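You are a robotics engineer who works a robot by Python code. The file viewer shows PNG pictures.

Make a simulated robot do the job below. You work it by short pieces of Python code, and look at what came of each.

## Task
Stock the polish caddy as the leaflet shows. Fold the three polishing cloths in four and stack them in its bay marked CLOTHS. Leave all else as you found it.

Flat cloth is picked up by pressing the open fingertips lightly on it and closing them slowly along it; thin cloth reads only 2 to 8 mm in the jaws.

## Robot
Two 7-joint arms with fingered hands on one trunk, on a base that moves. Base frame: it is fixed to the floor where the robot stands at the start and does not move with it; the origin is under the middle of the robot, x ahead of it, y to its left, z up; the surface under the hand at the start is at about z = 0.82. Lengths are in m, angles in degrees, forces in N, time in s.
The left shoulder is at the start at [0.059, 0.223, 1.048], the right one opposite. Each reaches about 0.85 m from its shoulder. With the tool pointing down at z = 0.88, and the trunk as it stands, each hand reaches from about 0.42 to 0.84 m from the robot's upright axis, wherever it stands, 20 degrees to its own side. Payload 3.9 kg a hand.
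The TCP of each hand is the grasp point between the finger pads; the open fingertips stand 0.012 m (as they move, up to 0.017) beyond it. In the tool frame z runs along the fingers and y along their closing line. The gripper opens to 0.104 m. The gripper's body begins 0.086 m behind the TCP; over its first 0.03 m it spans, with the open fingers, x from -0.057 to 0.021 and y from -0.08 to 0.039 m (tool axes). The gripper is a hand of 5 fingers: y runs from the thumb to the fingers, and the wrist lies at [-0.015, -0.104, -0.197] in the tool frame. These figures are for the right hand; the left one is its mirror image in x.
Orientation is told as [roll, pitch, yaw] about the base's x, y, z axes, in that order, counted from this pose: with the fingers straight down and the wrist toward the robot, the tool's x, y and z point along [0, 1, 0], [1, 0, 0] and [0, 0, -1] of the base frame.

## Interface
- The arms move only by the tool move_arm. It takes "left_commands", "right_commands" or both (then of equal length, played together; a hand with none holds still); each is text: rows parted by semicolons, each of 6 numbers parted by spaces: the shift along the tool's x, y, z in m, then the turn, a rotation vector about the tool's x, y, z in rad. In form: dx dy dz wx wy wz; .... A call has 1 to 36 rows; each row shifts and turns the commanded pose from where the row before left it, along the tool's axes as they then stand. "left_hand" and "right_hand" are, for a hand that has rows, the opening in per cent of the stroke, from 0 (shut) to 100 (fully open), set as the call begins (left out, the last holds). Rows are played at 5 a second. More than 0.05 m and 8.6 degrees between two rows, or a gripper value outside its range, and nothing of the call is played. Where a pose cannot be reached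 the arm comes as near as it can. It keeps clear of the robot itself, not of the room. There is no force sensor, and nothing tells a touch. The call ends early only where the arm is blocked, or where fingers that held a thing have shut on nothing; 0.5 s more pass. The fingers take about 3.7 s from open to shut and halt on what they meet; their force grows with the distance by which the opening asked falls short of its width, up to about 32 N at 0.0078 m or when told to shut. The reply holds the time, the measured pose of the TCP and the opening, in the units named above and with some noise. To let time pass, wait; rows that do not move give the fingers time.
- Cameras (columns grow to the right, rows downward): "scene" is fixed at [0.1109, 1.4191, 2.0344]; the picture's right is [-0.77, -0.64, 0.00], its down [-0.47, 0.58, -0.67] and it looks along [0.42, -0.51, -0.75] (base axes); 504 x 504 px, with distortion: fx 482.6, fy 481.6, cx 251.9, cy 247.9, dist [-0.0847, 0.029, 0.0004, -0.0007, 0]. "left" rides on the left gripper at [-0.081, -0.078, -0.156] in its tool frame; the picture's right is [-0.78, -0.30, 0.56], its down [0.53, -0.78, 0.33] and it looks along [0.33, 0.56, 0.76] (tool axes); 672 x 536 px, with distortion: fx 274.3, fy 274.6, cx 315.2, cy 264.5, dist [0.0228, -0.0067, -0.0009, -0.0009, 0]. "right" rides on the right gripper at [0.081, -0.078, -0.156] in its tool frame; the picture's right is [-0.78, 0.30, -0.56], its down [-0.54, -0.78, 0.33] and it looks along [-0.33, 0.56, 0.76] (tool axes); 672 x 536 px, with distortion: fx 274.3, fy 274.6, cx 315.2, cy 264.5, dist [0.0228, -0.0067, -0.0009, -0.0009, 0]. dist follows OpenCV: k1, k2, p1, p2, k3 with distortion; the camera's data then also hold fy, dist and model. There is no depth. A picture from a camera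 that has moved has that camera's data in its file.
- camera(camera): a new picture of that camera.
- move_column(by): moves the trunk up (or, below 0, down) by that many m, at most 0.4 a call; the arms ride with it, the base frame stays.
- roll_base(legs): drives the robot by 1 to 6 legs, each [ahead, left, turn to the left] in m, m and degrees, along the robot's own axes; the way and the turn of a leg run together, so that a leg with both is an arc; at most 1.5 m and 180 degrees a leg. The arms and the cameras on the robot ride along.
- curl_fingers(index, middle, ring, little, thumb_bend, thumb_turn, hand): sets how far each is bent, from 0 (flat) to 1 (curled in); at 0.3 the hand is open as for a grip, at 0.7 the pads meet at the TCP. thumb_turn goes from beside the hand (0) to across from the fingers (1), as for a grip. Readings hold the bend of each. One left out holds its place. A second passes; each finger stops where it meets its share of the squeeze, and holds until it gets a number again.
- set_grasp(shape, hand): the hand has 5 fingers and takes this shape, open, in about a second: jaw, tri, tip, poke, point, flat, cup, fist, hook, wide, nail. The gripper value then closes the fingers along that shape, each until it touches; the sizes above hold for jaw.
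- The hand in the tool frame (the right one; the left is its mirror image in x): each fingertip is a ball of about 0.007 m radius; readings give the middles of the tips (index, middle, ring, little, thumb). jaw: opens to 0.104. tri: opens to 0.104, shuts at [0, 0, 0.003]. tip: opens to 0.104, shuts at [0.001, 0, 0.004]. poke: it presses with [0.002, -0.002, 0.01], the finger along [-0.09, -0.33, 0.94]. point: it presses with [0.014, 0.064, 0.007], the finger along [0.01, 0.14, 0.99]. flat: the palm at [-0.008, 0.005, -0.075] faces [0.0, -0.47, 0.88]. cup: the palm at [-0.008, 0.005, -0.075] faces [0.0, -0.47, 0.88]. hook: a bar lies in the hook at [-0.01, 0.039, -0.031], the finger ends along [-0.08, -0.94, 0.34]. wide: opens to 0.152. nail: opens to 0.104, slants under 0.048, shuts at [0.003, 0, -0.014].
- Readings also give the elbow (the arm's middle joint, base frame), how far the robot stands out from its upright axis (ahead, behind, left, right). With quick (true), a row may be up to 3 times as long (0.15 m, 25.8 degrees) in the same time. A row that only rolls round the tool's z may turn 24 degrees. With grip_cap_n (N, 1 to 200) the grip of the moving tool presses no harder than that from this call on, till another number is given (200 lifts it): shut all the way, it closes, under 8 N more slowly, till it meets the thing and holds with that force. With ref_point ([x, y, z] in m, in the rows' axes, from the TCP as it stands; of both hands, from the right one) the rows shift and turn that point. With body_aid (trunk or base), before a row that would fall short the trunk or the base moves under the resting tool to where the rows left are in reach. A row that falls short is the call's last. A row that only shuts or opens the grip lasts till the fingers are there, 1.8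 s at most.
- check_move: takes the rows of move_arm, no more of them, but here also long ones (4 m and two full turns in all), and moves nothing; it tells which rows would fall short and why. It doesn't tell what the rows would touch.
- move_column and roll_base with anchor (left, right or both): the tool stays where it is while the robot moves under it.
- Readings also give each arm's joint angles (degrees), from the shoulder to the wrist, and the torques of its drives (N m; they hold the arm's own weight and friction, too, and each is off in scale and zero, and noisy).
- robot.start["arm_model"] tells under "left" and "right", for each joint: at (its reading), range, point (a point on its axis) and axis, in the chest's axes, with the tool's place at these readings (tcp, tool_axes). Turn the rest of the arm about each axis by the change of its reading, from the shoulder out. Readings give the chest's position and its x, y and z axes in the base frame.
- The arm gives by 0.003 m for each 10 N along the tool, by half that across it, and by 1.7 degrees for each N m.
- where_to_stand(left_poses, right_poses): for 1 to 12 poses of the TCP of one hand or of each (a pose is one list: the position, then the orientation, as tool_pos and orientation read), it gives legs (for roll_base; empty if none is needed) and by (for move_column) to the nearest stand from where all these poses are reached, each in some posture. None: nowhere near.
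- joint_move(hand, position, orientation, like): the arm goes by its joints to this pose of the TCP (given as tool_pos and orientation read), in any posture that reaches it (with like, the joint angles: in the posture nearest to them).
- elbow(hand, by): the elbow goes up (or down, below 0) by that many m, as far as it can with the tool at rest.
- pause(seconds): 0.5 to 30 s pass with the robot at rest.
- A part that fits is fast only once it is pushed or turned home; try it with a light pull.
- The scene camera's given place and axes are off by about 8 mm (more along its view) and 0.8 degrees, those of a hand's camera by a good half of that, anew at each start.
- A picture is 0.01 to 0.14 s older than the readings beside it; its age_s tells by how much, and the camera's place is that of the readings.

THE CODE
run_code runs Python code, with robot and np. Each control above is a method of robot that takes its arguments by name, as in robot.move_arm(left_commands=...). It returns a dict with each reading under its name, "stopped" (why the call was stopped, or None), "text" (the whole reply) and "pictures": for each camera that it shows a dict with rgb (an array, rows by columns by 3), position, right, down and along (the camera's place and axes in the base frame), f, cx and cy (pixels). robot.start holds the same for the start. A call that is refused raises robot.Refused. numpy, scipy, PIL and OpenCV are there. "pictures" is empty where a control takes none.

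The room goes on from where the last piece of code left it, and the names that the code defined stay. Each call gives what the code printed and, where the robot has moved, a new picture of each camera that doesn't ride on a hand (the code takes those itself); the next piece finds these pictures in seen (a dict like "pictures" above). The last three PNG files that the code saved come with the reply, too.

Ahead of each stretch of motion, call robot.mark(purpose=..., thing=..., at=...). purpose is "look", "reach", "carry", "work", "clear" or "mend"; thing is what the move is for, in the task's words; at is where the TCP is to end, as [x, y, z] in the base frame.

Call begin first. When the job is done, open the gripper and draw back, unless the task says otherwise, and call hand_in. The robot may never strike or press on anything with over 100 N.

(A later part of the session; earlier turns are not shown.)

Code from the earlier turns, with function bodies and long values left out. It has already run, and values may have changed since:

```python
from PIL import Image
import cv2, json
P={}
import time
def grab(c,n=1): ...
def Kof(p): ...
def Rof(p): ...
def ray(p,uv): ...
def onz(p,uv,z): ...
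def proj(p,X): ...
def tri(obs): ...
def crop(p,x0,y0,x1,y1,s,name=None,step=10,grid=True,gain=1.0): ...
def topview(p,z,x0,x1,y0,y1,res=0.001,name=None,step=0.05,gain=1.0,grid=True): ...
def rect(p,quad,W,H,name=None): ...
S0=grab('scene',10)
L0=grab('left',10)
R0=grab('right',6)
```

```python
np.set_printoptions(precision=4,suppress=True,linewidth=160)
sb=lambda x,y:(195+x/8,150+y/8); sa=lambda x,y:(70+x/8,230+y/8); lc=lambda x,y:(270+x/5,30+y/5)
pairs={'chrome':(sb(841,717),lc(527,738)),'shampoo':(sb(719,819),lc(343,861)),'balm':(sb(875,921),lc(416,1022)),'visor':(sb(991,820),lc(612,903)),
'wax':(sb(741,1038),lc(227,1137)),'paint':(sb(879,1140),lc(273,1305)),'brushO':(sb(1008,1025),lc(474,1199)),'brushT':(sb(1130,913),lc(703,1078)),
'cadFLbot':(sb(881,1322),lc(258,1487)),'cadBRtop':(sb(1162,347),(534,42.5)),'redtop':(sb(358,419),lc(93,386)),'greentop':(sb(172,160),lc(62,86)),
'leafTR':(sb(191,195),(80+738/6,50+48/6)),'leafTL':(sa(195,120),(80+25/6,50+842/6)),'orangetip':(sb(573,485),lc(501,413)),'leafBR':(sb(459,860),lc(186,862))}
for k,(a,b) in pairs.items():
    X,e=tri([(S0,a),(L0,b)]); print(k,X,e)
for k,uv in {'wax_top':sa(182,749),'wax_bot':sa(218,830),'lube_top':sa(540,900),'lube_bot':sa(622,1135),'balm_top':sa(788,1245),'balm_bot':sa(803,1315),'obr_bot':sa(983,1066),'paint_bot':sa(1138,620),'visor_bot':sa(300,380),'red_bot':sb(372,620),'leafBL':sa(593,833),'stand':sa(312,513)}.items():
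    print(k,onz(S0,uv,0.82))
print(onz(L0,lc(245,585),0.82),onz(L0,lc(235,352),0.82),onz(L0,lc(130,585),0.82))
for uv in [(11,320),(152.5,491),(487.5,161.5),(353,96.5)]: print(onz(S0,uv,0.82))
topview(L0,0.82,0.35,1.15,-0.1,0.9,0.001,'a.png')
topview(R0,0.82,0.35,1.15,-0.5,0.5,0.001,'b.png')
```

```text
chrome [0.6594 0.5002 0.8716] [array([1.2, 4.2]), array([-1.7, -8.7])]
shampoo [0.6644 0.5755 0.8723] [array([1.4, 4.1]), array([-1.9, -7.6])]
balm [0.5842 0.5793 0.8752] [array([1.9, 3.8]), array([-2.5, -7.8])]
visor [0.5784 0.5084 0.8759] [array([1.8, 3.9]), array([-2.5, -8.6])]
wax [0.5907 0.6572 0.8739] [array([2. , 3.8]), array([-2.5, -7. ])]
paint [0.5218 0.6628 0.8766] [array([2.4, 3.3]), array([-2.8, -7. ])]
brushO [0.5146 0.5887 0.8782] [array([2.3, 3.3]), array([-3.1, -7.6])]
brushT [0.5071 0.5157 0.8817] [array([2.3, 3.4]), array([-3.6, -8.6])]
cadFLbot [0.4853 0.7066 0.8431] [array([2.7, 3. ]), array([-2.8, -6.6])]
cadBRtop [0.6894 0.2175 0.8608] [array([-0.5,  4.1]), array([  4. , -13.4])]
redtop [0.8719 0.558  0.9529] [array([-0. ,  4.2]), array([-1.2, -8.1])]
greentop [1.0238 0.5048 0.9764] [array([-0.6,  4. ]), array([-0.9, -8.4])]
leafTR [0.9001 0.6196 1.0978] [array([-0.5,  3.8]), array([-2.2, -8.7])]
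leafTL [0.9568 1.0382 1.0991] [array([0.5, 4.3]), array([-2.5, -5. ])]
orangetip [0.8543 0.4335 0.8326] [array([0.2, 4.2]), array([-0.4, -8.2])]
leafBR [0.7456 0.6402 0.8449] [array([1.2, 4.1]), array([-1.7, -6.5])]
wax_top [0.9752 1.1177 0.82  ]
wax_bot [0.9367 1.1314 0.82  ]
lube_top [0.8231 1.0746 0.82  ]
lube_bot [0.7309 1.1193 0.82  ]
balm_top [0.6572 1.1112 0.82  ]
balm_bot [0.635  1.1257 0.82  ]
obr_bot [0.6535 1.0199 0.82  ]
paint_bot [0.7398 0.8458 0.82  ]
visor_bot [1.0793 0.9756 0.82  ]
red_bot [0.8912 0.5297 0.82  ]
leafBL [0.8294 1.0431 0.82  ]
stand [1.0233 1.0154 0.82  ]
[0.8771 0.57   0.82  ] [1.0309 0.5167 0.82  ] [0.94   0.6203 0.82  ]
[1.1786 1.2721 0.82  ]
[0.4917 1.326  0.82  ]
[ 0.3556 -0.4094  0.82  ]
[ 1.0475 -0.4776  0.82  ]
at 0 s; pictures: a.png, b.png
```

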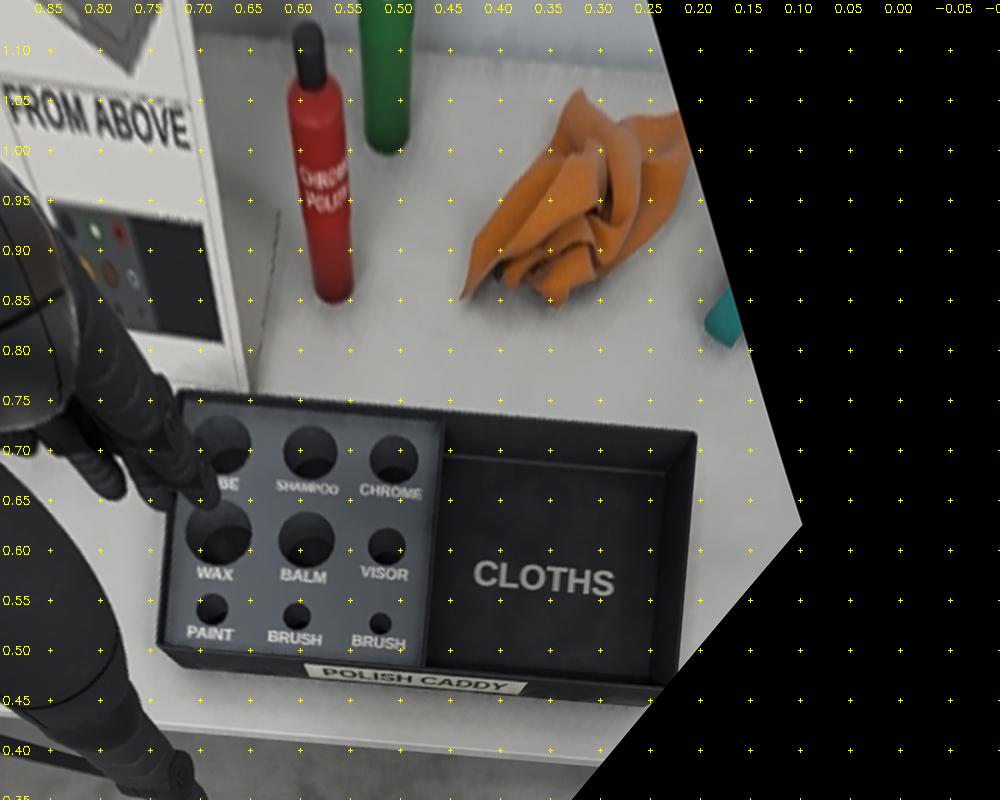

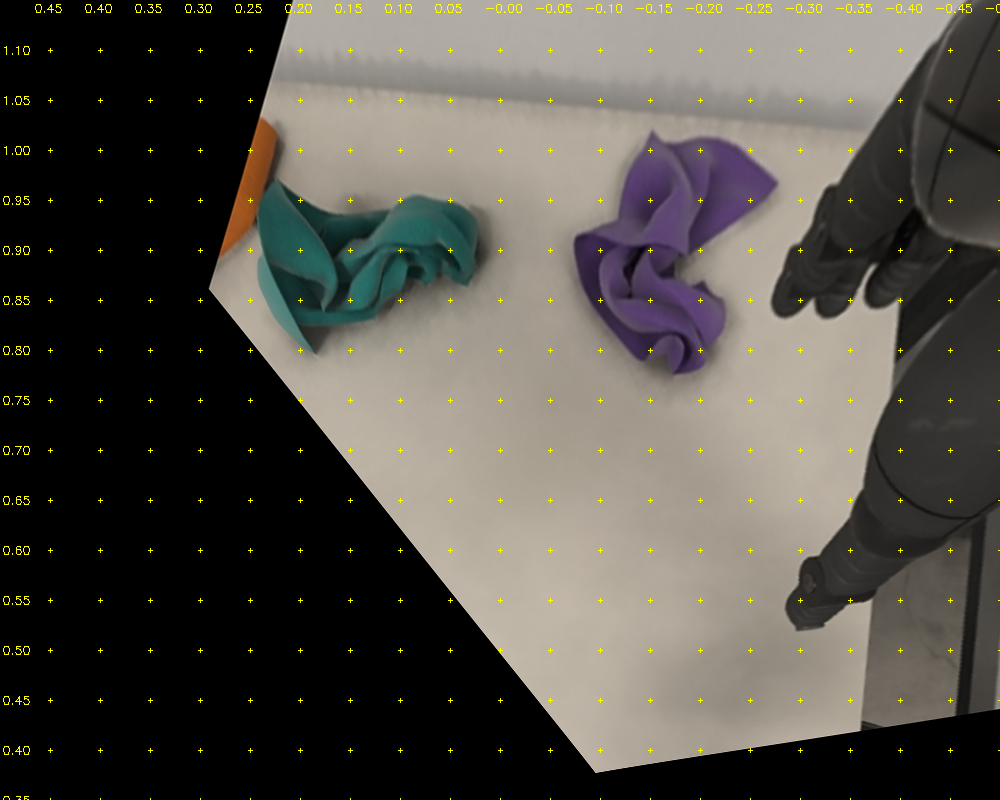

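```python
from scipy.spatial.transform import Rotation as Rot, Slerp
from scipy.optimize import least_squares
AM=robot.start['arm_model']
RD=np.array([[0,1,0],[1,0,0],[0,0,-1.]]).T   # columns: tool x,y,z in base
def Rrpy(o): return Rot.from_euler('xyz',o,degrees=True).as_matrix()@RD
def rpy(R): return Rot.from_matrix(R@RD.T).as_euler('xyz',degrees=True)
def Rz(a): return Rot.from_euler('z',a,degrees=True).as_matrix()
def Rx(a): return Rot.from_euler('x',a,degrees=True).as_matrix()
def Ry(a): return Rot.from_euler('y',a,degrees=True).as_matrix()
def rod(a,t):
    K=np.array([[0,-a[2],a[1]],[a[2],0,-a[0]],[-a[1],a[0],0]]); return np.eye(3)+np.sin(t)*K+(1-np.cos(t))*K@K
AMn={h:dict(at=np.array(AM[h]['at']),ax=np.array([np.array(a)/np.linalg.norm(a) for a in AM[h]['axis']]),pt=np.array(AM[h]['point']),tcp=np.array(AM[h]['tcp']),R=np.array(AM[h]['tool_axes']).T,rng=np.array(AM[h]['range'])) for h in AM}
def fk(h,q,full=False):
    m=AMn[h];R=np.eye(3);t=np.zeros(3);pts=[];axs=[]
    for i in range(7):
        pts.append(R@m['pt'][i]+t);axs.append(R@m['ax'][i])
        Ri=rod(m['ax'][i],np.radians(q[i]-m['at'][i])); t=t+R@(m['pt'][i]-Ri@m['pt'][i]); R=R@Ri
    p=R@m['tcp']+t
    return (p,R@m['R'],np.array(pts),np.array(axs)) if full else (p,R@m['R'])
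def ik(h,p,R,q0,chest,margin=4,it=60):
    cp,cR=chest; pc=cR.T@(p-cp); Rc=cR.T@R; q=np.array(q0,float); rng=AMn[h]['rng']; lo=rng[:,0]+margin; hi=rng[:,1]-margin
    q=np.clip(q,lo,hi)
    for k in range(it):
        a,B,pts,axs=fk(h,q,True)
        e=np.r_[pc-a,0.25*Rot.from_matrix(Rc@B.T).as_rotvec()]
        if np.linalg.norm(e)<2e-4: break
        J=np.r_[np.cross(axs,a-pts).T,0.25*axs.T]
        w=np.ones(7)
        for _ in range(3):
            dq=(J*w).T@np.linalg.solve((J*w)@(J*w).T+2e-4*np.eye(6),e)*w
            bad=((q<=lo)&(dq<0))|((q>=hi)&(dq>0))
            if not (bad&(w>0)).any(): break
            w[bad]=0
        dq=np.degrees(dq); s=min(1,20/max(1e-9,abs(dq).max())); q=np.clip(q+dq*s,lo,hi)
    return q,np.linalg.norm(e),cR@pts[3]+cp
CH0=(np.array(robot.start['chest position']),np.array(robot.start['chest axes']).T)
def chest_at(x,y,hd,ch=CH0): return (Rz(hd)@ch[0]+np.array([x,y,0]),Rz(hd)@ch[1])
Q0={h:np.array(robot.start[h+'_joint angles']) for h in AM}
for h in AM:
    p,R=fk(h,Q0[h]); print(CH0[1]@p+CH0[0],rpy(CH0[1]@R))
def follow(h,q,p0,R0_,p1,R1,chest,n=8):
    sl=Slerp([0,1],Rot.from_matrix([R0_,R1]))
    for t in np.linspace(0,1,n+1)[1:]:
        q,e,el=ik(h,p0+(p1-p0)*t,sl(t).as_matrix(),q,chest)
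    return q,e,el
def reachmap(h,ch,p,yaws):
    out=[]
    p0,Rr=fk(h,Q0[h]); p0=ch[1]@p0+ch[0]; Rr=ch[1]@Rr
    for yw in yaws:
        q,e,el=follow(h,Q0[h],p0,Rr,np.array(p),Rrpy([0,0,yw]),ch)
        out.append('%d:%s'%(yw,'ok' if e<1e-3 else '%.0f'%(e*1000)))
    return ' '.join(out)
for st in [(0.12,0.75,-4.5),(0.2,0.75,-4.5)]:
    ch=chest_at(*st); print(st)
    for nm,h,p in [('red','right',(.875,.565,.93)),('green','right',(1.03,.51,.96)),('chromeH','right',(.66,.5,.94)),('lube','left',(.72,1.15,.97)),('lubeH','left',(.67,.65,.99)),('visor','left',(1.06,1.01,.92)),('visorH','left',(.58,.51,.93)),('wax','left',(.925,1.165,.87)),('waxH','left',(.59,.657,.88)),('balm','left',(.625,1.155,.87)),('tbrH','left',(.507,.515,.92)),('paintH','left',(.52,.66,.9))]:
        print(nm,h,reachmap(h,ch,p,[-120,-90,-60,-30,0,30,60,90,120]))
```

```text
[0.3817 0.5853 1.0743] [ 0.1099 -0.1014 -0.0126]
[ 0.5806 -0.1837  1.069 ] [0.0356 0.006  0.0099]
(0.12, 0.75, -4.5)
red right -120:106 -90:67 -60:105 -30:ok 0:ok 30:70 60:228 90:117 120:161
green right -120:227 -90:181 -60:145 -30:130 0:137 30:169 60:307 90:225 120:270
chromeH right -120:ok -90:ok -60:ok -30:ok 0:ok 30:ok 60:107 90:183 120:134
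lube left -120:29 -90:ok -60:ok -30:ok 0:ok 30:ok 60:ok 90:ok 120:ok
lubeH left -120:ok -90:ok -60:ok -30:ok 0:ok 30:ok 60:ok 90:32 120:65
visor left -120:245 -90:204 -60:166 -30:134 0:114 30:113 60:142 90:178 120:214
visorH left -120:ok -90:ok -60:ok -30:ok 0:ok 30:36 60:69 90:93 120:132
wax left -120:171 -90:134 -60:98 -30:54 0:123 30:17 60:57 90:69 120:110
waxH left -120:ok -90:ok -60:ok -30:ok 0:ok 30:ok 60:ok 90:ok 120:42
balm left -120:ok -90:ok -60:ok -30:ok 0:ok 30:ok 60:ok 90:ok 120:ok
tbrH left -120:ok -90:ok -60:ok -30:ok 0:ok 30:36 60:340 90:349 120:344
paintH left -120:ok -90:ok -60:ok -30:ok 0:ok 30:ok 60:ok 90:222 120:243
(0.2, 0.75, -4.5)
red right -120:49 -90:7 -60:ok -30:ok 0:ok 30:37 60:168 90:193 120:124
green right -120:166 -90:125 -60:87 -30:56 0:51 30:118 60:289 90:166 120:212
chromeH right -120:ok -90:ok -60:ok -30:ok 0:ok 30:ok 60:84 90:170 120:276
lube left -120:ok -90:ok -60:ok -30:ok 0:ok 30:ok 60:ok 90:ok 120:ok
lubeH left -120:ok -90:ok -60:ok -30:ok 0:ok 30:ok 60:ok 90:11 120:53
visor left -120:180 -90:143 -60:107 -30:70 0:44 30:52 60:78 90:111 120:158
visorH left -120:ok -90:ok -60:ok -30:ok 0:2 30:41 60:330 90:352 120:346
wax left -120:111 -90:82 -60:38 -30:ok 0:ok 30:ok 60:ok 90:15 120:50
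waxH left -120:ok -90:ok -60:ok -30:ok 0:ok 30:ok 60:215 90:230 120:246
balm left -120:ok -90:ok -60:ok -30:ok 0:ok 30:ok 60:ok 90:ok 120:ok
tbrH left -120:ok -90:ok -60:ok -30:ok 0:38 30:385 60:318 90:331 120:348
paintH left -120:ok -90:ok -60:ok -30:ok 0:ok 30:199 60:211 90:222 120:250
at 0 s; pictures: none, as the robot has not moved
```

```python
def wts(L=None,R=None):
    kw={}
    if L: kw['left_poses']=L
    if R: kw['right_poses']=R
    try:
        r=robot.where_to_stand(**kw); print({k:v for k,v in r.items() if k not in('pictures',)} if False else r['text'])
    except Exception as e: print('ERR',e)
wts(R=[[.875,.565,.93,0,0,10],[1.03,.51,.96,0,0,10],[.66,.5,.94,0,0,10],[.66,.575,.97,0,0,10]])
wts(L=[[.72,1.15,.97,0,0,0],[.67,.65,.99,0,0,0],[1.06,1.01,.92,0,0,-30],[.58,.51,.93,0,0,-60],[.925,1.165,.87,0,0,-30],[.507,.515,.92,0,0,-60]])
wts(L=[[1.06,1.01,.92,0,0,-30]])
wts(R=[[1.03,.51,.96,0,0,10]])
for h in AM:
    print(h)
    p,R,pts,axs=fk(h,np.zeros(7),True); print(p);print(R);print(pts);print(axs)
```

```text
legs: [[0.375, 0.45, 0.0], [0.0, 0.0, 30.0]]
by: 0.2
legs: [[0.375, 0.75, 0.0], [0.0, 0.0, -15.0]]
by: 0.1
legs: [[0.45, 0.75, 0.0], [0.0, 0.0, -15.0]]
by: 0.2
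legs: [[0.45, 0.6, 0.0]]
by: 0.2
left
[ 0.0044  0.2076 -0.8498]
[[-0.0004  0.7995 -0.6007]
 [ 1.      0.0009  0.0008]
 [ 0.0012 -0.6007 -0.7995]]
[[ 0.0385  0.1519  0.0007]
 [ 0.0385  0.2214  0.0008]
 [ 0.0385  0.2215 -0.0975]
 [ 0.0589  0.2219 -0.3269]
 [ 0.0391  0.222  -0.4237]
 [ 0.0394  0.2223 -0.6293]
 [ 0.0395  0.2224 -0.6843]]
[[ 0.0003 -1.     -0.0015]
 [ 1.      0.0003  0.0013]
 [-0.0013 -0.0014  1.    ]
 [ 0.0004 -1.     -0.0014]
 [-0.0013 -0.0013  1.    ]
 [ 0.0004 -1.     -0.0013]
 [-0.0013 -0.0012  1.    ]]
right
[ 0.0043 -0.2084 -0.8502]
[[-0.0001  0.7993 -0.6009]
 [ 1.      0.001   0.0011]
 [ 0.0015 -0.6009 -0.7993]]
[[ 0.0386 -0.1551  0.0002]
 [ 0.0386 -0.2247  0.0001]
 [ 0.0387 -0.2245 -0.0982]
 [ 0.0591 -0.2242 -0.3274]
 [ 0.0391 -0.224  -0.4241]
 [ 0.0393 -0.2237 -0.6298]
 [ 0.0394 -0.2236 -0.6848]]
[[ 0.0003 -1.     -0.0015]
 [-1.     -0.0003 -0.0012]
 [ 0.0012  0.0015 -1.    ]
 [ 0.0003 -1.     -0.0014]
 [ 0.0012  0.0015 -1.    ]
 [ 0.0002 -1.     -0.0015]
 [ 0.0012  0.0015 -1.    ]]
at 0 s; pictures: scene
```

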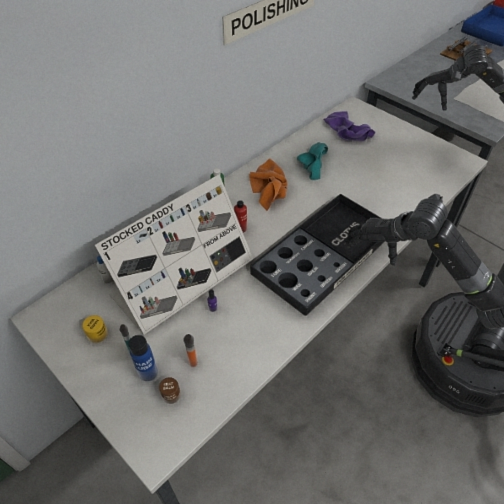

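```python
def hand_spheres(h,g,cam=True):
    S=[]
    ty=g/2+0.007
    def seg(a,b,ra,rb,n):
        for t in np.linspace(0,1,n): S.append(np.r_[np.array(a)*(1-t)+np.array(b)*t,ra*(1-t)+rb*t])
    for (xt,xm,zt,sc) in [(0.006,0.012,0.004,1),(-0.011,-0.008,0.004,1),(-0.028,-0.027,0.0,.97),(-0.043,-0.045,-0.016,.85)]:
        M=np.array([0.022,-0.066]);T=np.array([ty,zt]);l1=0.045*sc;l2=0.047*sc;d=np.linalg.norm(T-M);a=(l1*l1-l2*l2+d*d)/(2*d);hh=np.sqrt(max(0,l1*l1-a*a));u=(T-M)/d
        Pp=M+a*u+hh*np.array([u[1],-u[0]])
        xp=(xt+xm)/2
        seg([xm,*M],[xp,*Pp],.013,.011,4); seg([xp,*Pp],[xt,*T],.011,.008,5)
    k=[0,-0.03-0.4*ty,-0.05]
    seg([-0.003,-0.04,-0.09],k,.022,.014,4); seg(k,[0,-ty,0.003],.014,.008,6)
    for x in (0.002,-0.02,-0.038): seg([x,0.015,-0.08],[x*.8-0.003,-0.05,-0.12],.02,.022,5)
    seg([-0.015,-0.065,-0.14],[-0.015,-0.104,-0.197],.04,.048,4)
    if cam: seg([0.085,-0.085,-0.166],[0.03,-0.085,-0.166],.028,.02,3)
    S=np.array(S)
    if h=='left': S[:,0]*=-1
    return S
def draw_hand(p,h,pos,R,g,im,x0,y0,s,cam=True):
    S=hand_spheres(h,g,cam);X=S[:,:3]@R.T+pos;uv=proj(p,X);d=(X-p['position'])@np.array(p['along'])
    for (u,v),r,z in zip(uv,S[:,3],d):
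        if z>0.05: cv2.circle(im,(int((u-x0)*s),int((v-y0)*s)),int(r/z*p['f']*s),(0,255,0),1)
im=crop(L0,0,150,400,536,3,grid=False,gain=1.6); draw_hand(L0,'left',np.array(robot.start['left_tool_pos']),RD,0.104,im,0,150,3,False); Image.fromarray(im).save('a.png')
im=crop(S0,400,30,504,125,10,gain=1.6); Image.fromarray(im).save('b.png')
im=crop(S0,330,180,504,420,6,gain=1.8); Image.fromarray(im).save('c.png')
```

```text
at 0 s; pictures: a.png, b.png, c.png
```

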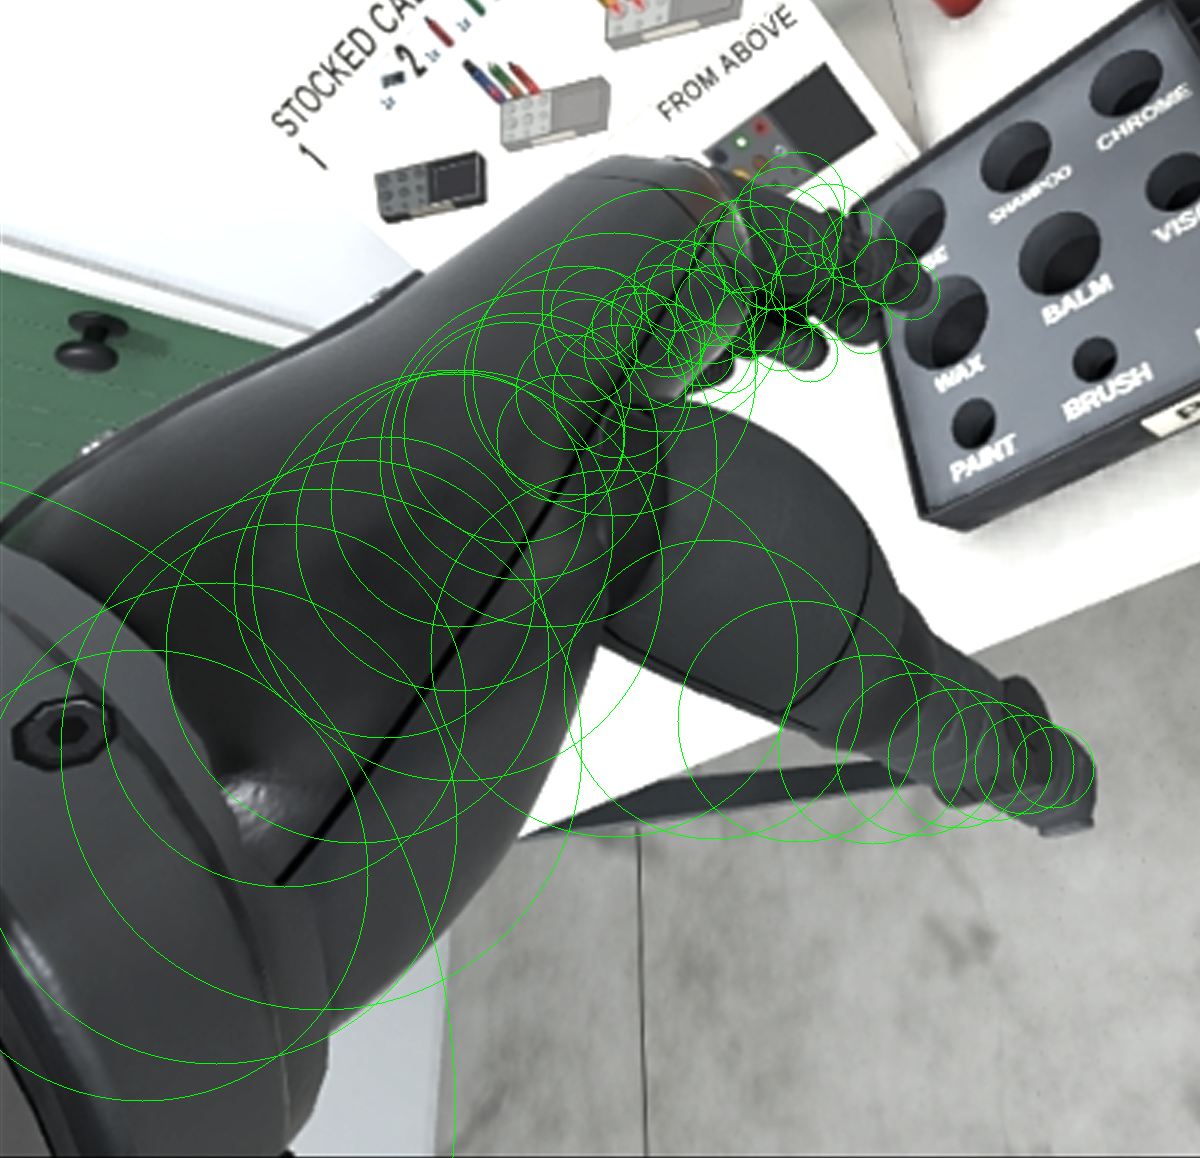

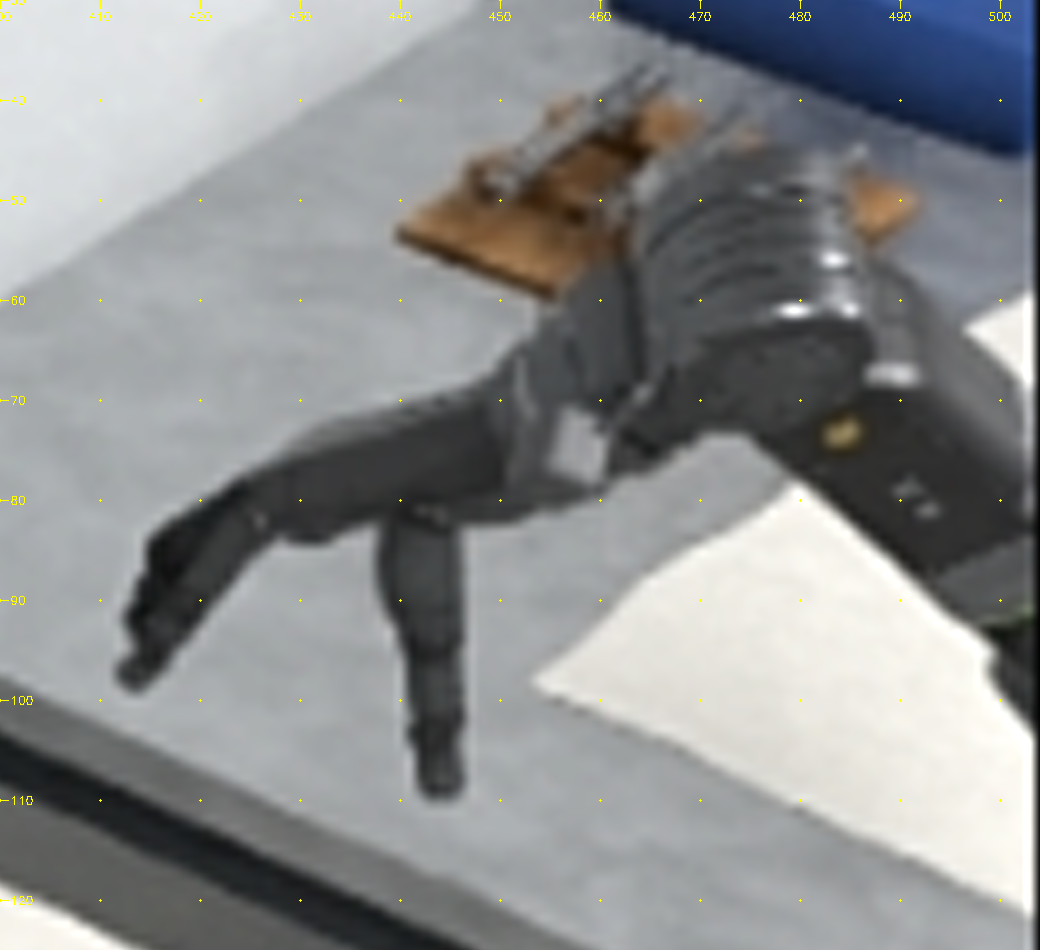

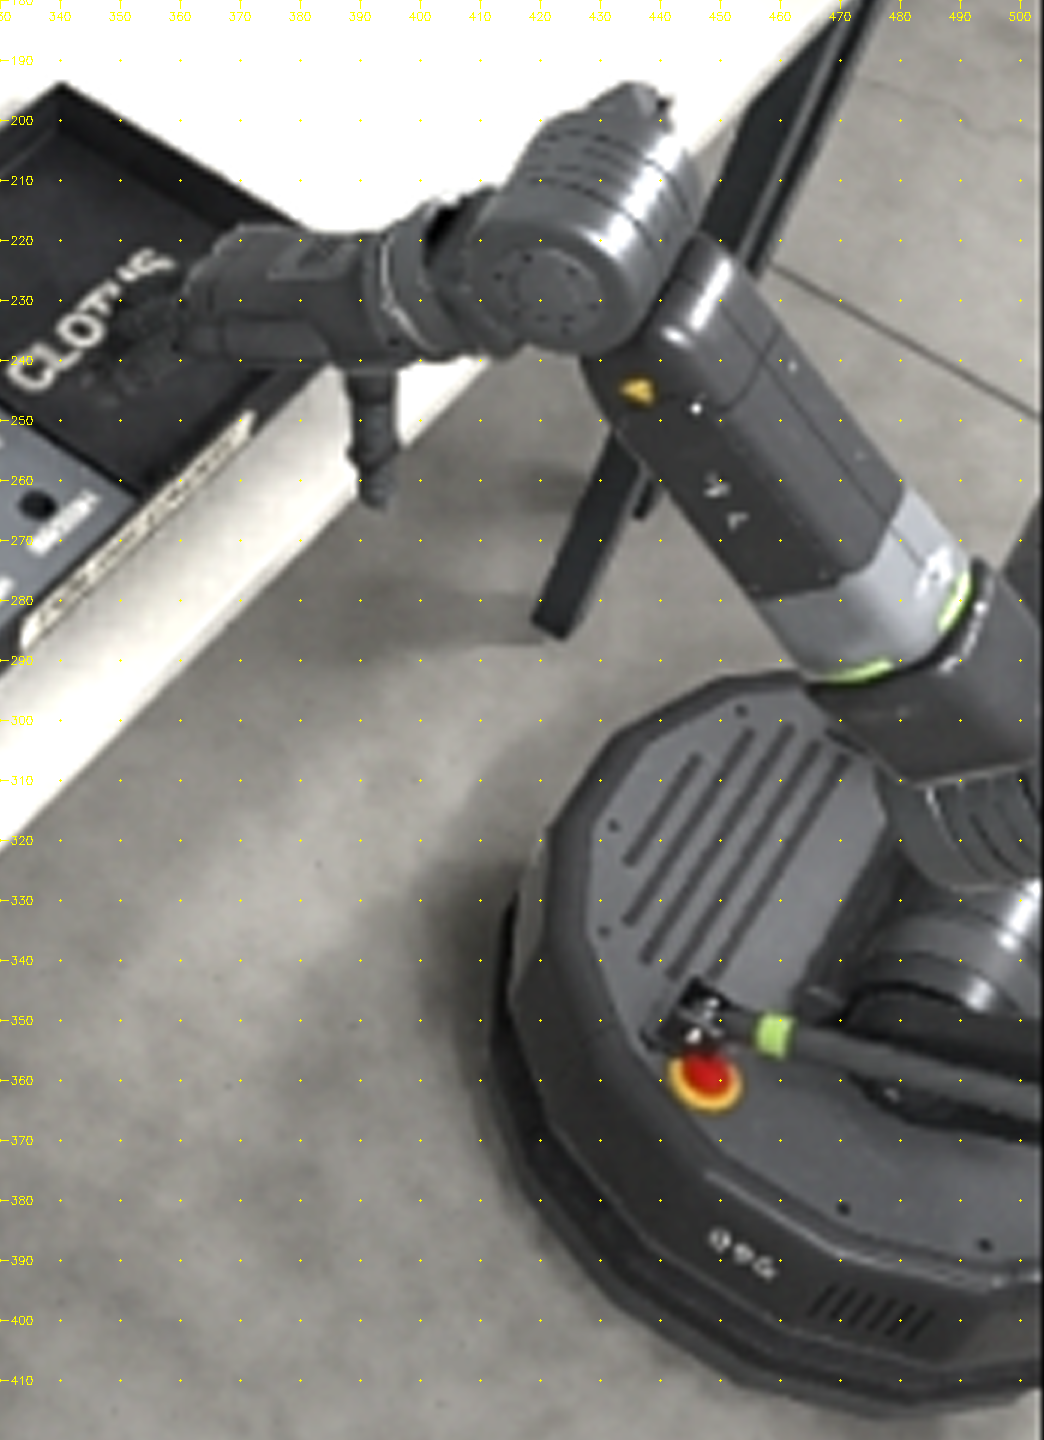

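```python
ZT=0.82
IT={'red':dict(xy=(.877,.570),h=.132,r=.02,cap=(.105,.01),gz=.10),'green':dict(xy=(1.031,.517),h=.158,r=.022,cap=(.13,.012),gz=.12),'lube':dict(xy=(.715,1.15),h=.18,r=.024,cap=(.15,.02),gz=.135),
'visor':dict(xy=(1.06,1.01),h=.115,r=.016,cap=(.09,.009),gz=.08),'balm':dict(xy=(.62,1.155),h=.055,r=.024,cap=(.05,.024),gz=.05),'wax':dict(xy=(.92,1.165),h=.062,r=.03,cap=(.05,.03),gz=.055),
'tbr':dict(xy=(.80,1.14),h=.125,r=.007,cap=(.1,.009),gz=.08),'obr':dict(xy=(.637,1.05),h=.125,r=.01,cap=(.1,.012),gz=.08),'paint':dict(xy=(.724,.88),h=.085,r=.0125,cap=(.055,.007),gz=.07)}
HO={'red':(.66,.502),'green':(.666,.577),'lube':(.672,.653),'visor':(.583,.508),'balm':(.589,.583),'wax':(.595,.659),'tbr':(.513,.514),'obr':(.519,.589),'paint':(.525,.664)}
ORDER=list(IT)
TA=-4.48; ex=Rz(TA)[:,0]; ey=Rz(TA)[:,1]
LEAF=dict(tr=np.array([.90,.62,1.09]),tl=np.array([.957,1.04,1.09]),br=np.array([.752,.645,.82]))
def sd_cyl(P,xy,z0,z1,r):
    a=np.hypot(P[:,0]-xy[0],P[:,1]-xy[1])-r; b=np.maximum(z0-P[:,2],P[:,2]-z1)
    return np.minimum(np.maximum(a,b),0)+np.hypot(np.maximum(a,0),np.maximum(b,0))
def env(P,placed,skip):
    D={}
    D['table']=np.where((P@ex>0.35),P[:,2]-ZT,np.hypot(P[:,2]-ZT,0.35-P@ex))
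    D['wall']=np.array([1.11,.51,0])@ex-P@ex
    u=LEAF['tl']-LEAF['tr'];v=LEAF['br']-LEAF['tr'];lu=np.linalg.norm(u);u=u/lu;v=v-(v@u)*u;lv=np.linalg.norm(v);v=v/lv
    Q=P-LEAF['tr'];C=np.outer(np.clip(Q@u,0,lu),u)+np.outer(np.clip(Q@v,0,lv),v);D['leaf']=np.linalg.norm(Q-C,axis=1)-.003
    c=np.array([.574,.458,.84]);Q=np.abs(np.c_[(P-c)@ex,(P-c)@ey,P[:,2]-c[2]])-[.118,.245,.025];D['caddy']=np.linalg.norm(np.maximum(Q,0),axis=1)+np.minimum(Q.max(1),0)
    for k,o in IT.items():
        if k==skip: continue
        xy=HO[k] if k in placed else o['xy'];z0=ZT+(.005 if k in placed else 0)
        D[k]=np.minimum(sd_cyl(P,xy,z0,z0+o['cap'][0],o['r']),sd_cyl(P,xy,z0,z0+o['h'],o['cap'][1]))
    return D
def clear(h,p,R,g,placed,skip,ign=()):
    S=hand_spheres(h,g);P=S[:,:3]@R.T+p;D=env(P,placed,skip)
    m={k:(d-S[:,3]).min() for k,d in D.items() if k not in ign};k=min(m,key=m.get);return m[k],k
for i,k in enumerate(ORDER):
    h='right' if i<2 else 'left';sg=1 if h=='right' else -1;o=IT[k];print(k,h)
    yaws=range(-120,121,20)
    print('   yaw  ',' '.join('%4d'%y for y in yaws))
    for th in (-25,0,25,45,65):
        print(' pick %3d'%th,' '.join('%4d'%(1000*clear(h,np.r_[o['xy'],ZT+o['gz']],Rrpy([sg*th,0,y]),2*o['r']+.03,ORDER[:i],k,('table',))[0]) for y in yaws),
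        ' | place',' '.join('%4d'%(1000*clear(h,np.r_[HO[k],ZT+.005+o['gz']],Rrpy([sg*th,0,y]),2*o['r']+.012,ORDER[:i],k,('caddy','table') if o['gz']<.06 else ())[0]) for y in yaws))
```

```text
red right
   yaw   -120 -100  -80  -60  -40  -20    0   20   40   60   80  100  120
 pick -25   19    0  -33  -42  -25  -23  -10   -1    3    4    8    2    2  | place   45   45   42   45   45   45   45   45   45   45   45   45   45
 pick   0  -40  -32  -18  -29    4   23   30   33   31   27   21   12    2  | place   47   47   47   47   47   47   47   47   47   47   47   47   47
 pick  25  -22  -13    0   12   27   41   55   46   48   53   42   26    9  | place   40   40   40   40   40   40   40   40   40   40   40   40   40
 pick  45  -23  -13    4   19   33   42   54   43   42   35   20   -1    6  | place   32   32   32   32   32   32   32   32   32   32   32   32   32
 pick  65  -22  -12    6   24   35   42   53   44   43   28   -9  -46  -22  | place   19   19   19   19   19   19   19   20   21   20   19   19   19
green right
   yaw   -120 -100  -80  -60  -40  -20    0   20   40   60   80  100  120
 pick -25 -118 -103  -69  -21    5    4    4  -13   14   23   35   51   29  | place    4    8   13   13   18   30   43   40   29   20   15   15   19
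 pick   0  -62  -41   -9   27   14    8    6   -2   -3    3   18   -9  -39  | place   14   10    9    4    2   15   34   41   30   20   15   17   24
 pick  25    8    4  -17   14   25   13    5  -10  -16  -13  -55  -88 -107  | place   17   11    3   -6  -10    7   21   36   24   16   16   16   23
 pick  45   -1  -42  -15   40   31   17    4  -13  -21  -59 -107 -139 -151  | place   19   13    2  -13  -12  -10    1   16   11    9   16   16   20
 pick  65   -1  -44   -5   41   31   20    5  -12  -24  -90 -142 -173 -179  | place   19   11    0  -14  -17  -20  -10   -1   -4    3   16   17   -4
lube left
   yaw   -120 -100  -80  -60  -40  -20    0   20   40   60   80  100  120
 pick -25   55   55   47   32   24   23   21   24   36   52   55   47   48  | place    7    4   -1    0   14   25   33   30   17    9    9   11   15
 pick   0   58   54   35   23   16   21   22   28   41   56   69   68   52  | place   -1    2    2   14   26   39   52   39   26   15    9   11   20
 pick  25   56   42   25    7    9   18   23   27   40   56   65   66   50  | place   -7    2    9   14   25   38   50   38   25   14    9    9   11
 pick  45   33   18   10   -3    3   16   24   28   41   56   57   53   39  | place  -11    2    9   15   26   38   50   37   24   14    9    7    0
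 pick  65    9   -5  -15  -15   -5   13   23   29   42   57   47   23    3  | place  -45  -44   -5   16   27   40   49   37   24   14    9    6   -7
visor left
   yaw   -120 -100  -80  -60  -40  -20    0   20   40   60   80  100  120
 pick -25   58   43   -5  -26  -40  -44  -37   -4   18  -35  -77 -102 -108  | place   25   25   16    8    5    1   -2   -7    0   10   17   21   10
 pick   0  -17   15    9  -30  -29  -27  -43  -41  -24    2  -15  -42  -57  | place   27   21    5   -6  -12   -2   -1    1   16   21   27   27   27
 pick  25  -91  -65  -26   -5   -4   -9   -7  -27  -47  -40  -37   -2    7  | place    3   -6  -16  -20  -13   -8   -3   11   20   20   20   20   20
 pick  45 -139 -118  -78  -23   -7    4    3  -21  -32  -36  -41  -25   23  | place  -13  -22  -28  -35  -23   -8   -4   12   12   12   12   12   12
 pick  65 -170 -153 -112  -52   -6    5   22   14  -20  -37  -42  -26   27  | place  -22  -25  -29  -59  -23  -10   -3    0    0    0    0    0    0
balm left
   yaw   -120 -100  -80  -60  -40  -20    0   20   40   60   80  100  120
 pick -25   30   22   24   18   25   36   36   31   23   19   23   27   12  | place   -2   -4  -10   -8   -6  -15  -13  -18   -6   -3   -3   -6  -18
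 pick   0   10   18   24   26   41   59   68   73   62   48   36   31   31  | place  -14   -9   -8  -14  -27  -14  -13   -6   11   11    3    6   17
 pick  25    1   18   25   38   51   65   82   86   70   55   44   35   18  | place  -27  -41  -36  -32  -27  -15   -8    8   16   19   10    0   -5
 pick  45   -1   18   29   41   51   65   82   85   69   54   43   38   25  | place  -36  -36  -45  -33  -26  -16   -8    9   20   19   13    2  -11
 pick  65  -39   16   33   42   52   66   83   85   69   54   43   38   25  | place  -33  -34  -36  -43  -26  -13   -8    9   21   18   13    4  -12
wax left
   yaw   -120 -100  -80  -60  -40  -20    0   20   40   60   80  100  120
 pick -25   47   47   50   36   33   32   23  -27  -19  -40  -23   16   43  | place    1    1   -2    0   -9  -18  -16  -21   -9   -5   -5  -12  -28
 pick   0   50   51   60   76   68   60   50   23  -13  -11    4  -23  -22  | place   -6   -3   -7  -16  -30  -18  -16   -9    9    9    1    4   15
 pick  25   50   58   74   94   80   65   55   46   22   12   11    9  -21  | place  -35  -36  -36  -33  -30  -18  -11    4   16    8    1    2   12
 pick  45   12   33   73   97   80   64   54   49   21  -15  -23    0  -16  | place  -38  -38  -38  -27  -28  -19   -4    4   16    8    1    1    6
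 pick  65  -19   -1   39   97   79   63   54   49   35   -4  -25   -8  -21  | place  -34  -36  -38  -28  -29  -15   -1    5   17    7    1   -1    0
tbr left
   yaw   -120 -100  -80  -60  -40  -20    0   20   40   60   80  100  120
 pick -25   54   51   47   42   35   37   49   57   34  -10  -16    8    5  | place   25   25   18   13    9    0    0   -4    3   11   19   25   15
 pick   0   40   32   33   40   40   49   66   79   79   64   33   17   39  | place   27   14    2   -5   -5    0    0    4   18   27   27   27   27
 pick  25   21   12   27   40   47   61   69   79   78   69   61   57   55  | place   16    4   -7  -17  -13   -2    2   15   20   20   20   20   20
 pick  45    6    6   26   40   53   61   69   79   78   50   22   29   54  | place   -2  -17  -17  -22  -16   -4    9   12   12   12   12   12   12
 pick  65    0    7   25   40   57   62   71   80   77   43  -17  -21   34  | place  -46  -39  -61  -21  -20   -4   -6    0    0    0    0    0    0
obr left
   yaw   -120 -100  -80  -60  -40  -20    0   20   40   60   80  100  120
 pick -25  134  129  123  119  114  119  132  126   92   82   85   65   63  | place    4    2    0    2    9   13   21   19    8    7   15   23   11
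 pick   0  115  109  116  120  122  132  140  142  150  147  144  136  131  | place   -3    2    2   15   20   21   23   23   26   20   13   16   25
 pick  25   94   94  110  112  114  126  140  146  151  155  146  141  133  | place   -2    2   12   10   10   17   19   20   20   20   20   10    4
 pick  45   42   80  104   98  101  115  134  147  152  154  146  141  132  | place  -24  -40   -5   -2    2    3    2   12   12   12   12   12   -3
 pick  65  -15   32   84   89   92  104  126  144  151  154  146  141  132  | place  -50  -50  -23  -11  -11  -12  -14    0    0    0    0    0    0
paint left
   yaw   -120 -100  -80  -60  -40  -20    0   20   40   60   80  100  120
 pick -25   61   59   50   44   43   42   34   15   37   19  -15  -27  -25  | place   -3   -1   -3   -1    5    7    3    3    1    0    1    1  -20
 pick   0   59   46   37   34   33   37   39   42   48   56   64   42   31  | place   -7   -1   -1    0    0    5    6    7   11   15    8    9   18
 pick  25    5   30   18   12   14   25   39   44   49   57   66   59   42  | place   -6   -1   -3   -4   -4   -1    5    7   10   10   10    5   -2
 pick  45  -47  -37    0   -2    1   13   32   45   50   58   68   58    1  | place  -45    0  -12  -16  -13   -8    2    2    2    2    2    2   -6
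 pick  65  -23  -32  -47  -11   -8    2   21   40   49   58   68   48    0  | place  -62  -12  -19  -27  -25  -13  -10  -10  -10  -10  -10  -10  -10
at 0 s; pictures: none, as the robot has not moved
```

```python
SEED={'left':[np.array([20,35,0,80,60,-50,0.]),Q0['left']],'right':[np.array([20,35,0,80,60,-50,0.])]}
for q in ([20,35,0,80,60,-50,0.],Q0['left']):
    print(fk('left',q)[0],fk('right',q)[0],rpy(fk('left',q)[1]),rpy(fk('right',q)[1]))
print(fk('right',Q0['right'],True)[2])
qq=Q0['right'].copy(); qq[4]+=180; qq[5]*=-1; qq[6]+=180; print(qq,fk('right',qq)[0],fk('right',Q0['right'])[0])
```

```text
[ 0.6013  0.3675 -0.3363] [ 0.6015 -0.3694 -0.3375] [-26.838  -14.4933   7.2158] [ 27.0193 -14.453   -7.2284]
[0.3522 0.5837 0.0822] [ 0.3526 -0.5871  0.0804] [ 0.1987 -9.9527 -0.0118] [-0.0106 -9.9395  0.0066]
[[ 0.0386 -0.1551  0.0002]
 [ 0.0386 -0.2247  0.0001]
 [ 0.1156 -0.2816  0.0225]
 [ 0.3015 -0.4006  0.0876]
 [ 0.3478 -0.3444  0.1543]
 [ 0.4126 -0.2007  0.2864]
 [ 0.4527 -0.2006  0.2488]]
[ 106.2   35.4  -58.2   90.7   65.1 -102.    45.7] [ 0.5493 -0.1852  0.1099] [ 0.5492 -0.1853  0.11  ]
at 0 s; pictures: none, as the robot has not moved
```

```python
# analytic-ish IK: sweep elbow swivel, solve numerically from geometric seed
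def ik_all(h,p,R,ch,sw=(-10,10,30,50,70,90)):
    m=AMn[h];cp,cR=ch;pc=cR.T@(p-cp);Rc=cR.T@R;sg=1 if h=='left' else -1
    W=pc+Rc@np.array([0.0143*sg,-0.104,-0.197]);Sh=m['pt'][1];d=np.linalg.norm(W-Sh)
    if d>0.627 or d<0.23: return []
    l1,l2=0.328,0.303;u=(W-Sh)/d;a=(l1*l1-l2*l2+d*d)/(2*d);rr=np.sqrt(max(l1*l1-a*a,1e-6))
    dn=np.array([0,0,-1.]);dn=dn-(dn@u)*u;dn/=np.linalg.norm(dn);ou=np.cross(dn,u)*(-sg)
    out=[]
    for s in sw:
        E=Sh+a*u+rr*(np.cos(np.radians(s))*dn+np.sin(np.radians(s))*ou)
        ua=(E-Sh)/l1;fa=(W-E)/l2
        n=np.cross(ua,fa);n/=np.linalg.norm(n)   # elbow axis
        ua=rod(n,-np.arctan(.0204/.3277))@ua; fa=rod(n,np.arctan(.0195/.3024))@fa
        q4=np.degrees(np.arccos(np.clip(ua@fa,-1,1)))
        q2=np.degrees(np.arcsin(ua[1]*sg));q1=np.degrees(np.arctan2(ua[0],-ua[2]))
        R12=rod([0,-1,0],np.radians(q1))@rod([sg,0,0],np.radians(q2))
        nl=R12.T@n;q3=np.degrees(np.arctan2(nl[0],-nl[1]))*sg
        R4=R12@rod([0,0,sg],np.radians(q3))@rod([0,-1,0],np.radians(q4))
        Rz0=np.array([[0,.7994,-.6008],[1,0,0],[0,-.6008,-.7994]])
        M=R4.T@Rc@Rz0.T
        e=Rot.from_matrix(M).as_euler('ZYZ',degrees=True)
        q5,q6,q7=e[0]*sg,-e[1],e[2]*sg
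        wrap=lambda x:(x+180)%360-180
        for fl,(a5,a6,a7) in enumerate([(q5,q6,q7),(wrap(q5+180),-q6,wrap(q7+180))]):
            q=np.array([q1,q2,q3,q4,a5,a6,a7]);mg=min((q-m['rng'][:,0]).min(),(m['rng'][:,1]-q).min())
            # torso clearance of forearm and wrist
            pts=np.array([E,(E+W)/2,W,W*.7+pc*.3]);Q=np.abs(pts-[0.01,0,-0.1])-[.11,.14,.5];tc=np.linalg.norm(np.maximum(Q,0),axis=1).min()-.055
            out.append(dict(q=q,mg=mg,tc=tc,E=cR@E+cp,sw=s,fl=fl,d=d))
    return out
for h in AM:
    for s in ik_all(h,np.array(robot.start[h+'_tool_pos']),RD,CH0,sw=(70,)): print(h,s['q'].round(0),fk(h,s['q'])[0],s['E'])
def okik(h,p,R,ch,fl=None):
    best=-99
    for s in ik_all(h,p,R,ch):
        if fl is not None and s['fl']!=fl: continue
        if s['tc']>0.02 and s['E'][2]>0.93: best=max(best,min(s['mg'],30))
    return best
t0=time.time()
CL={}
for i,k in enumerate(ORDER):
  o=IT[k]
  for h in ('left','right'):
    sg=1 if h=='right' else -1
    for th in (0,20,35,50):
      for y in range(-100,101,20):
        R=Rrpy([sg*th,0,y])
        CL[k,h,th,y,'pick']=clear(h,np.r_[o['xy'],ZT+o['gz']],R,2*o['r']+.03,ORDER[:i],k,('table',))[0]
        CL[k,h,th,y,'place']=clear(h,np.r_[HO[k],ZT+.005+o['gz']],R,2*o['r']+.012,ORDER[:i],k,('caddy','table') if o['gz']<.08 else ())[0]
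def options(k,h,ch,what,th,mc=.005,fl=None):
    o=IT[k];sg=1 if h=='right' else -1;p=np.r_[o['xy'],ZT+o['gz']] if what=='pick' else np.r_[HO[k],ZT+.005+o['gz']]
    return [y for y in range(-100,101,20) if CL[k,h,th,y,what]>mc and okik(h,p,Rrpy([sg*th,0,y]),ch,fl)>5 and okik(h,p+[0,0,.06],Rrpy([sg*th,0,y]),ch,fl)>5]
def report(st,ks=ORDER,hs=('left','right')):
    ch=chest_at(*st);print('STAND',st)
    for k in ks:
        for h in hs:
            s=''
            for th in (0,20,35,50):
                a=options(k,h,ch,'pick',th)
                b=options(k,h,ch,'place',th) if a else []
                if a and b: s+=' | %d: %s -> %s'%(th,a,b)
            if s: print('  ',k,h,s)
for st in [(0.17,0.7,-4.5),(0.17,0.85,-4.5),(0.2,1.0,-4.5),(0.17,0.85,-30)]: report(st)
print(time.time()-t0)
```

```text
left [-132.   72.  166.   85.  109.  -79.   -9.] [0.3535 0.5856 0.0808] [0.0152 0.5364 1.1349]
left [-132.   72.  166.   85.  -71.   79.  171.] [0.3535 0.5855 0.0808] [0.0152 0.5364 1.1349]
right [ 108.   36.  -62.   90.   67. -100.   47.] [ 0.5512 -0.1833  0.1096] [ 0.3293 -0.4013  1.0989]
right [ 108.   36.  -62.   90. -113.  100. -133.] [ 0.5511 -0.1833  0.1097] [ 0.3293 -0.4013  1.0989]
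STAND (0.17, 0.7, -4.5)
   red right  | 0: [-20, 0, 20, 40] -> [-20, 0, 20, 40, 60, 80, 100] | 20: [-60, -40, -20, 0, 20] -> [-40, -20, 0, 20, 40, 60, 80, 100] | 35: [-60, -40, -20, 0, 20] -> [-60, -40, -20, 0, 20, 40, 60, 80] | 50: [-60, -40, -20, 0] -> [-60, -40, -20, 0, 20, 40, 60]
   lube left  | 0: [-80, -60, -40, -20, 0, 20, 40, 60] -> [-60, -40, -20, 0] | 20: [-40, -20, 0, 20, 40, 60, 80] -> [-80, -60, -40, -20, 0, 20] | 35: [-40, -20, 0, 20, 40, 60, 80, 100] -> [-80, -60, -40, -20, 0, 20] | 50: [-20, 0, 20, 40, 60, 80, 100] -> [-80, -60, -40, -20, 0, 20, 40]
   balm left  | 35: [-60, -40, -20, 0, 20, 60, 80] -> [20] | 50: [-40, -20, 0, 20, 40, 60] -> [20]
   tbr left  | 0: [-60, -40, -20, 0, 20, 40, 60, 80] -> [-100] | 20: [-20, 0, 20, 40, 60, 80, 100] -> [-100] | 35: [0, 20, 40, 60, 80, 100] -> [0] | 50: [0, 20, 40, 60, 80, 100] -> [0]
   obr left  | 0: [-100, -80, -60, -40, -20, 0, 20, 40, 60] -> [-60, -40] | 20: [-100, -80, -60, -40, -20, 0, 20, 40, 60, 80] -> [-80, -60, -40, -20, 0] | 35: [-80, -60, -40, -20, 0, 20, 40] -> [-80, -60, -40, -20, 0]
   paint left  | 0: [-100, -80, -60, -40, -20, 0, 20, 40] -> [-20]
   paint right  | 0: [20, 40, 60, 80] -> [80, 100] | 20: [-20, 0, 20, 40, 60] -> [100]
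STAND (0.17, 0.85, -4.5)
   red right  | 0: [-20, 0, 20, 40] -> [-40, -20, 0, 20, 40, 60, 80, 100] | 20: [-60, -40, -20, 0] -> [-60, -40, -20, 0, 20, 40, 60, 80] | 35: [-60, -40, -20, 0] -> [-80, -60, -40, -20, 0, 20, 40, 60] | 50: [-60, -40, -20, 0] -> [-80, -60, -40, -20, 0, 20, 40]
   lube left  | 0: [-100, -80, -60, -40, -20, 0, 20, 40] -> [-60, -40, -20, 0] | 20: [-80, -60, -40, -20, 0, 20, 40, 60] -> [-80, -60, -40, -20, 0, 20] | 35: [-40, -20, 0, 20, 40, 60, 80] -> [-80, -60, -40, -20, 0, 20] | 50: [-20, 0, 20, 40, 60, 80] -> [-60, -40, -20, 0, 20, 40]
   balm left  | 35: [-80, -60, -40, -20, 0, 20] -> [20] | 50: [-60, -40, -20, 0, 20] -> [20]
   wax left  | 50: [20, 40] -> [20]
   tbr left  | 50: [-20, 0, 20, 40, 60, 80] -> [0]
   obr left  | 0: [-100, -80, -60, -40, -20, 0, 20] -> [-60, -40] | 20: [-100, -80, -60, -40, -20, 0, 20, 40] -> [-80, -60, -40, -20, 0] | 35: [-100, -80, -60, -40, -20, 0] -> [-80, -60, -40, -20, 0]
   obr right  | 0: [20, 40, 60, 80, 100] -> [40, 60, 80, 100] | 20: [-20, 0, 20, 40, 60, 80] -> [20, 40, 60, 80, 100] | 35: [-20, 0, 20, 40, 60] -> [80, 100]
   paint left  | 0: [-100, -80, -60, -40, -20, 0, 20] -> [-20] | 20: [-100, -80, -60, -40, -20, 0, 20, 40] -> [0]
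   paint right  | 0: [-20, 0, 20, 40, 60, 80, 100] -> [80, 100] | 20: [-40, -20, 0, 20, 40, 60, 80] -> [100]
STAND (0.2, 1.0, -4.5)
   red right  | 0: [-20, 0, 20] -> [-80, -60, -40, -20, 0, 20, 40, 60, 80] | 20: [-60, -40, -20, 0] -> [-100, -80, -60, -40, -20, 0, 20, 40, 60] | 35: [-60, -40, -20] -> [-100, -80, -60, -40, -20, 0, 20, 40] | 50: [-60, -40, -20] -> [-100, -80, -60, -40, -20, 0, 20]
   lube left  | 35: [-80, -40, -20, 0, 20, 40] -> [-40, -20] | 50: [-20, 0, 20, 60] -> [-40, -20, 0]
   lube right  | 0: [0, 20, 40, 60, 80, 100] -> [-20, 0, 20, 40, 60, 80, 100] | 20: [-20, 0, 20, 40, 60, 80] -> [0, 20, 40, 60, 80] | 35: [-40, -20, 0, 20, 60] -> [20, 40, 60]
   tbr right  | 0: [0, 20, 40, 60, 80] -> [-40] | 20: [-20, 0, 20, 40] -> [-20] | 50: [-60, -40] -> [-20]
   obr right  | 0: [0, 20, 40, 60, 80, 100] -> [0, 20, 40, 60, 80, 100] | 20: [-20, 0, 20, 40, 60, 80, 100] -> [20, 40, 60, 80, 100] | 35: [-20, 0, 20, 40, 60, 80, 100] -> [80]
   paint right  | 0: [-20, 0, 20, 40, 60, 80, 100] -> [80, 100] | 20: [-40, -20, 0, 20, 40, 60, 80, 100] -> [100]
STAND (0.17, 0.85, -30)
   red right  | 35: [-60, -40] -> [-80, -60, -40, -20, 0, 20] | 50: [-60, -40] -> [-80, -60, -40, -20, 0, 20]
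   lube left  | 0: [-80, -60, -40, -20, 0] -> [-60, -40, -20] | 20: [-60, -40, -20, 0, 20, 40] -> [-80, -60, -40, -20, 0] | 35: [-40, -20, 0, 20, 40] -> [-80, -60, -40, -20, 0, 20] | 50: [-20, 0] -> [-80, -60, -40, -20, 0, 20]
   tbr left  | 0: [-100, -80, -60, -40, -20, 0, 20] -> [-100] | 20: [-80, -60, -40, -20, 0, 20, 40] -> [-100] | 35: [-60, -40, -20, 0, 20, 40, 60, 80] -> [0] | 50: [-40, -20, 0, 20, 60, 80] -> [0]
   obr left  | 0: [-100, -80, -60, -40] -> [-60, -40] | 20: [-80, -60] -> [-80, -60, -40, -20] | 35: [-100, -80, -60] -> [-80, -60, -40, -20, 0]
   paint right  | 20: [0, 20] -> [100]
5.9019176959991455
at 0 s; pictures: none, as the robot has not moved
```

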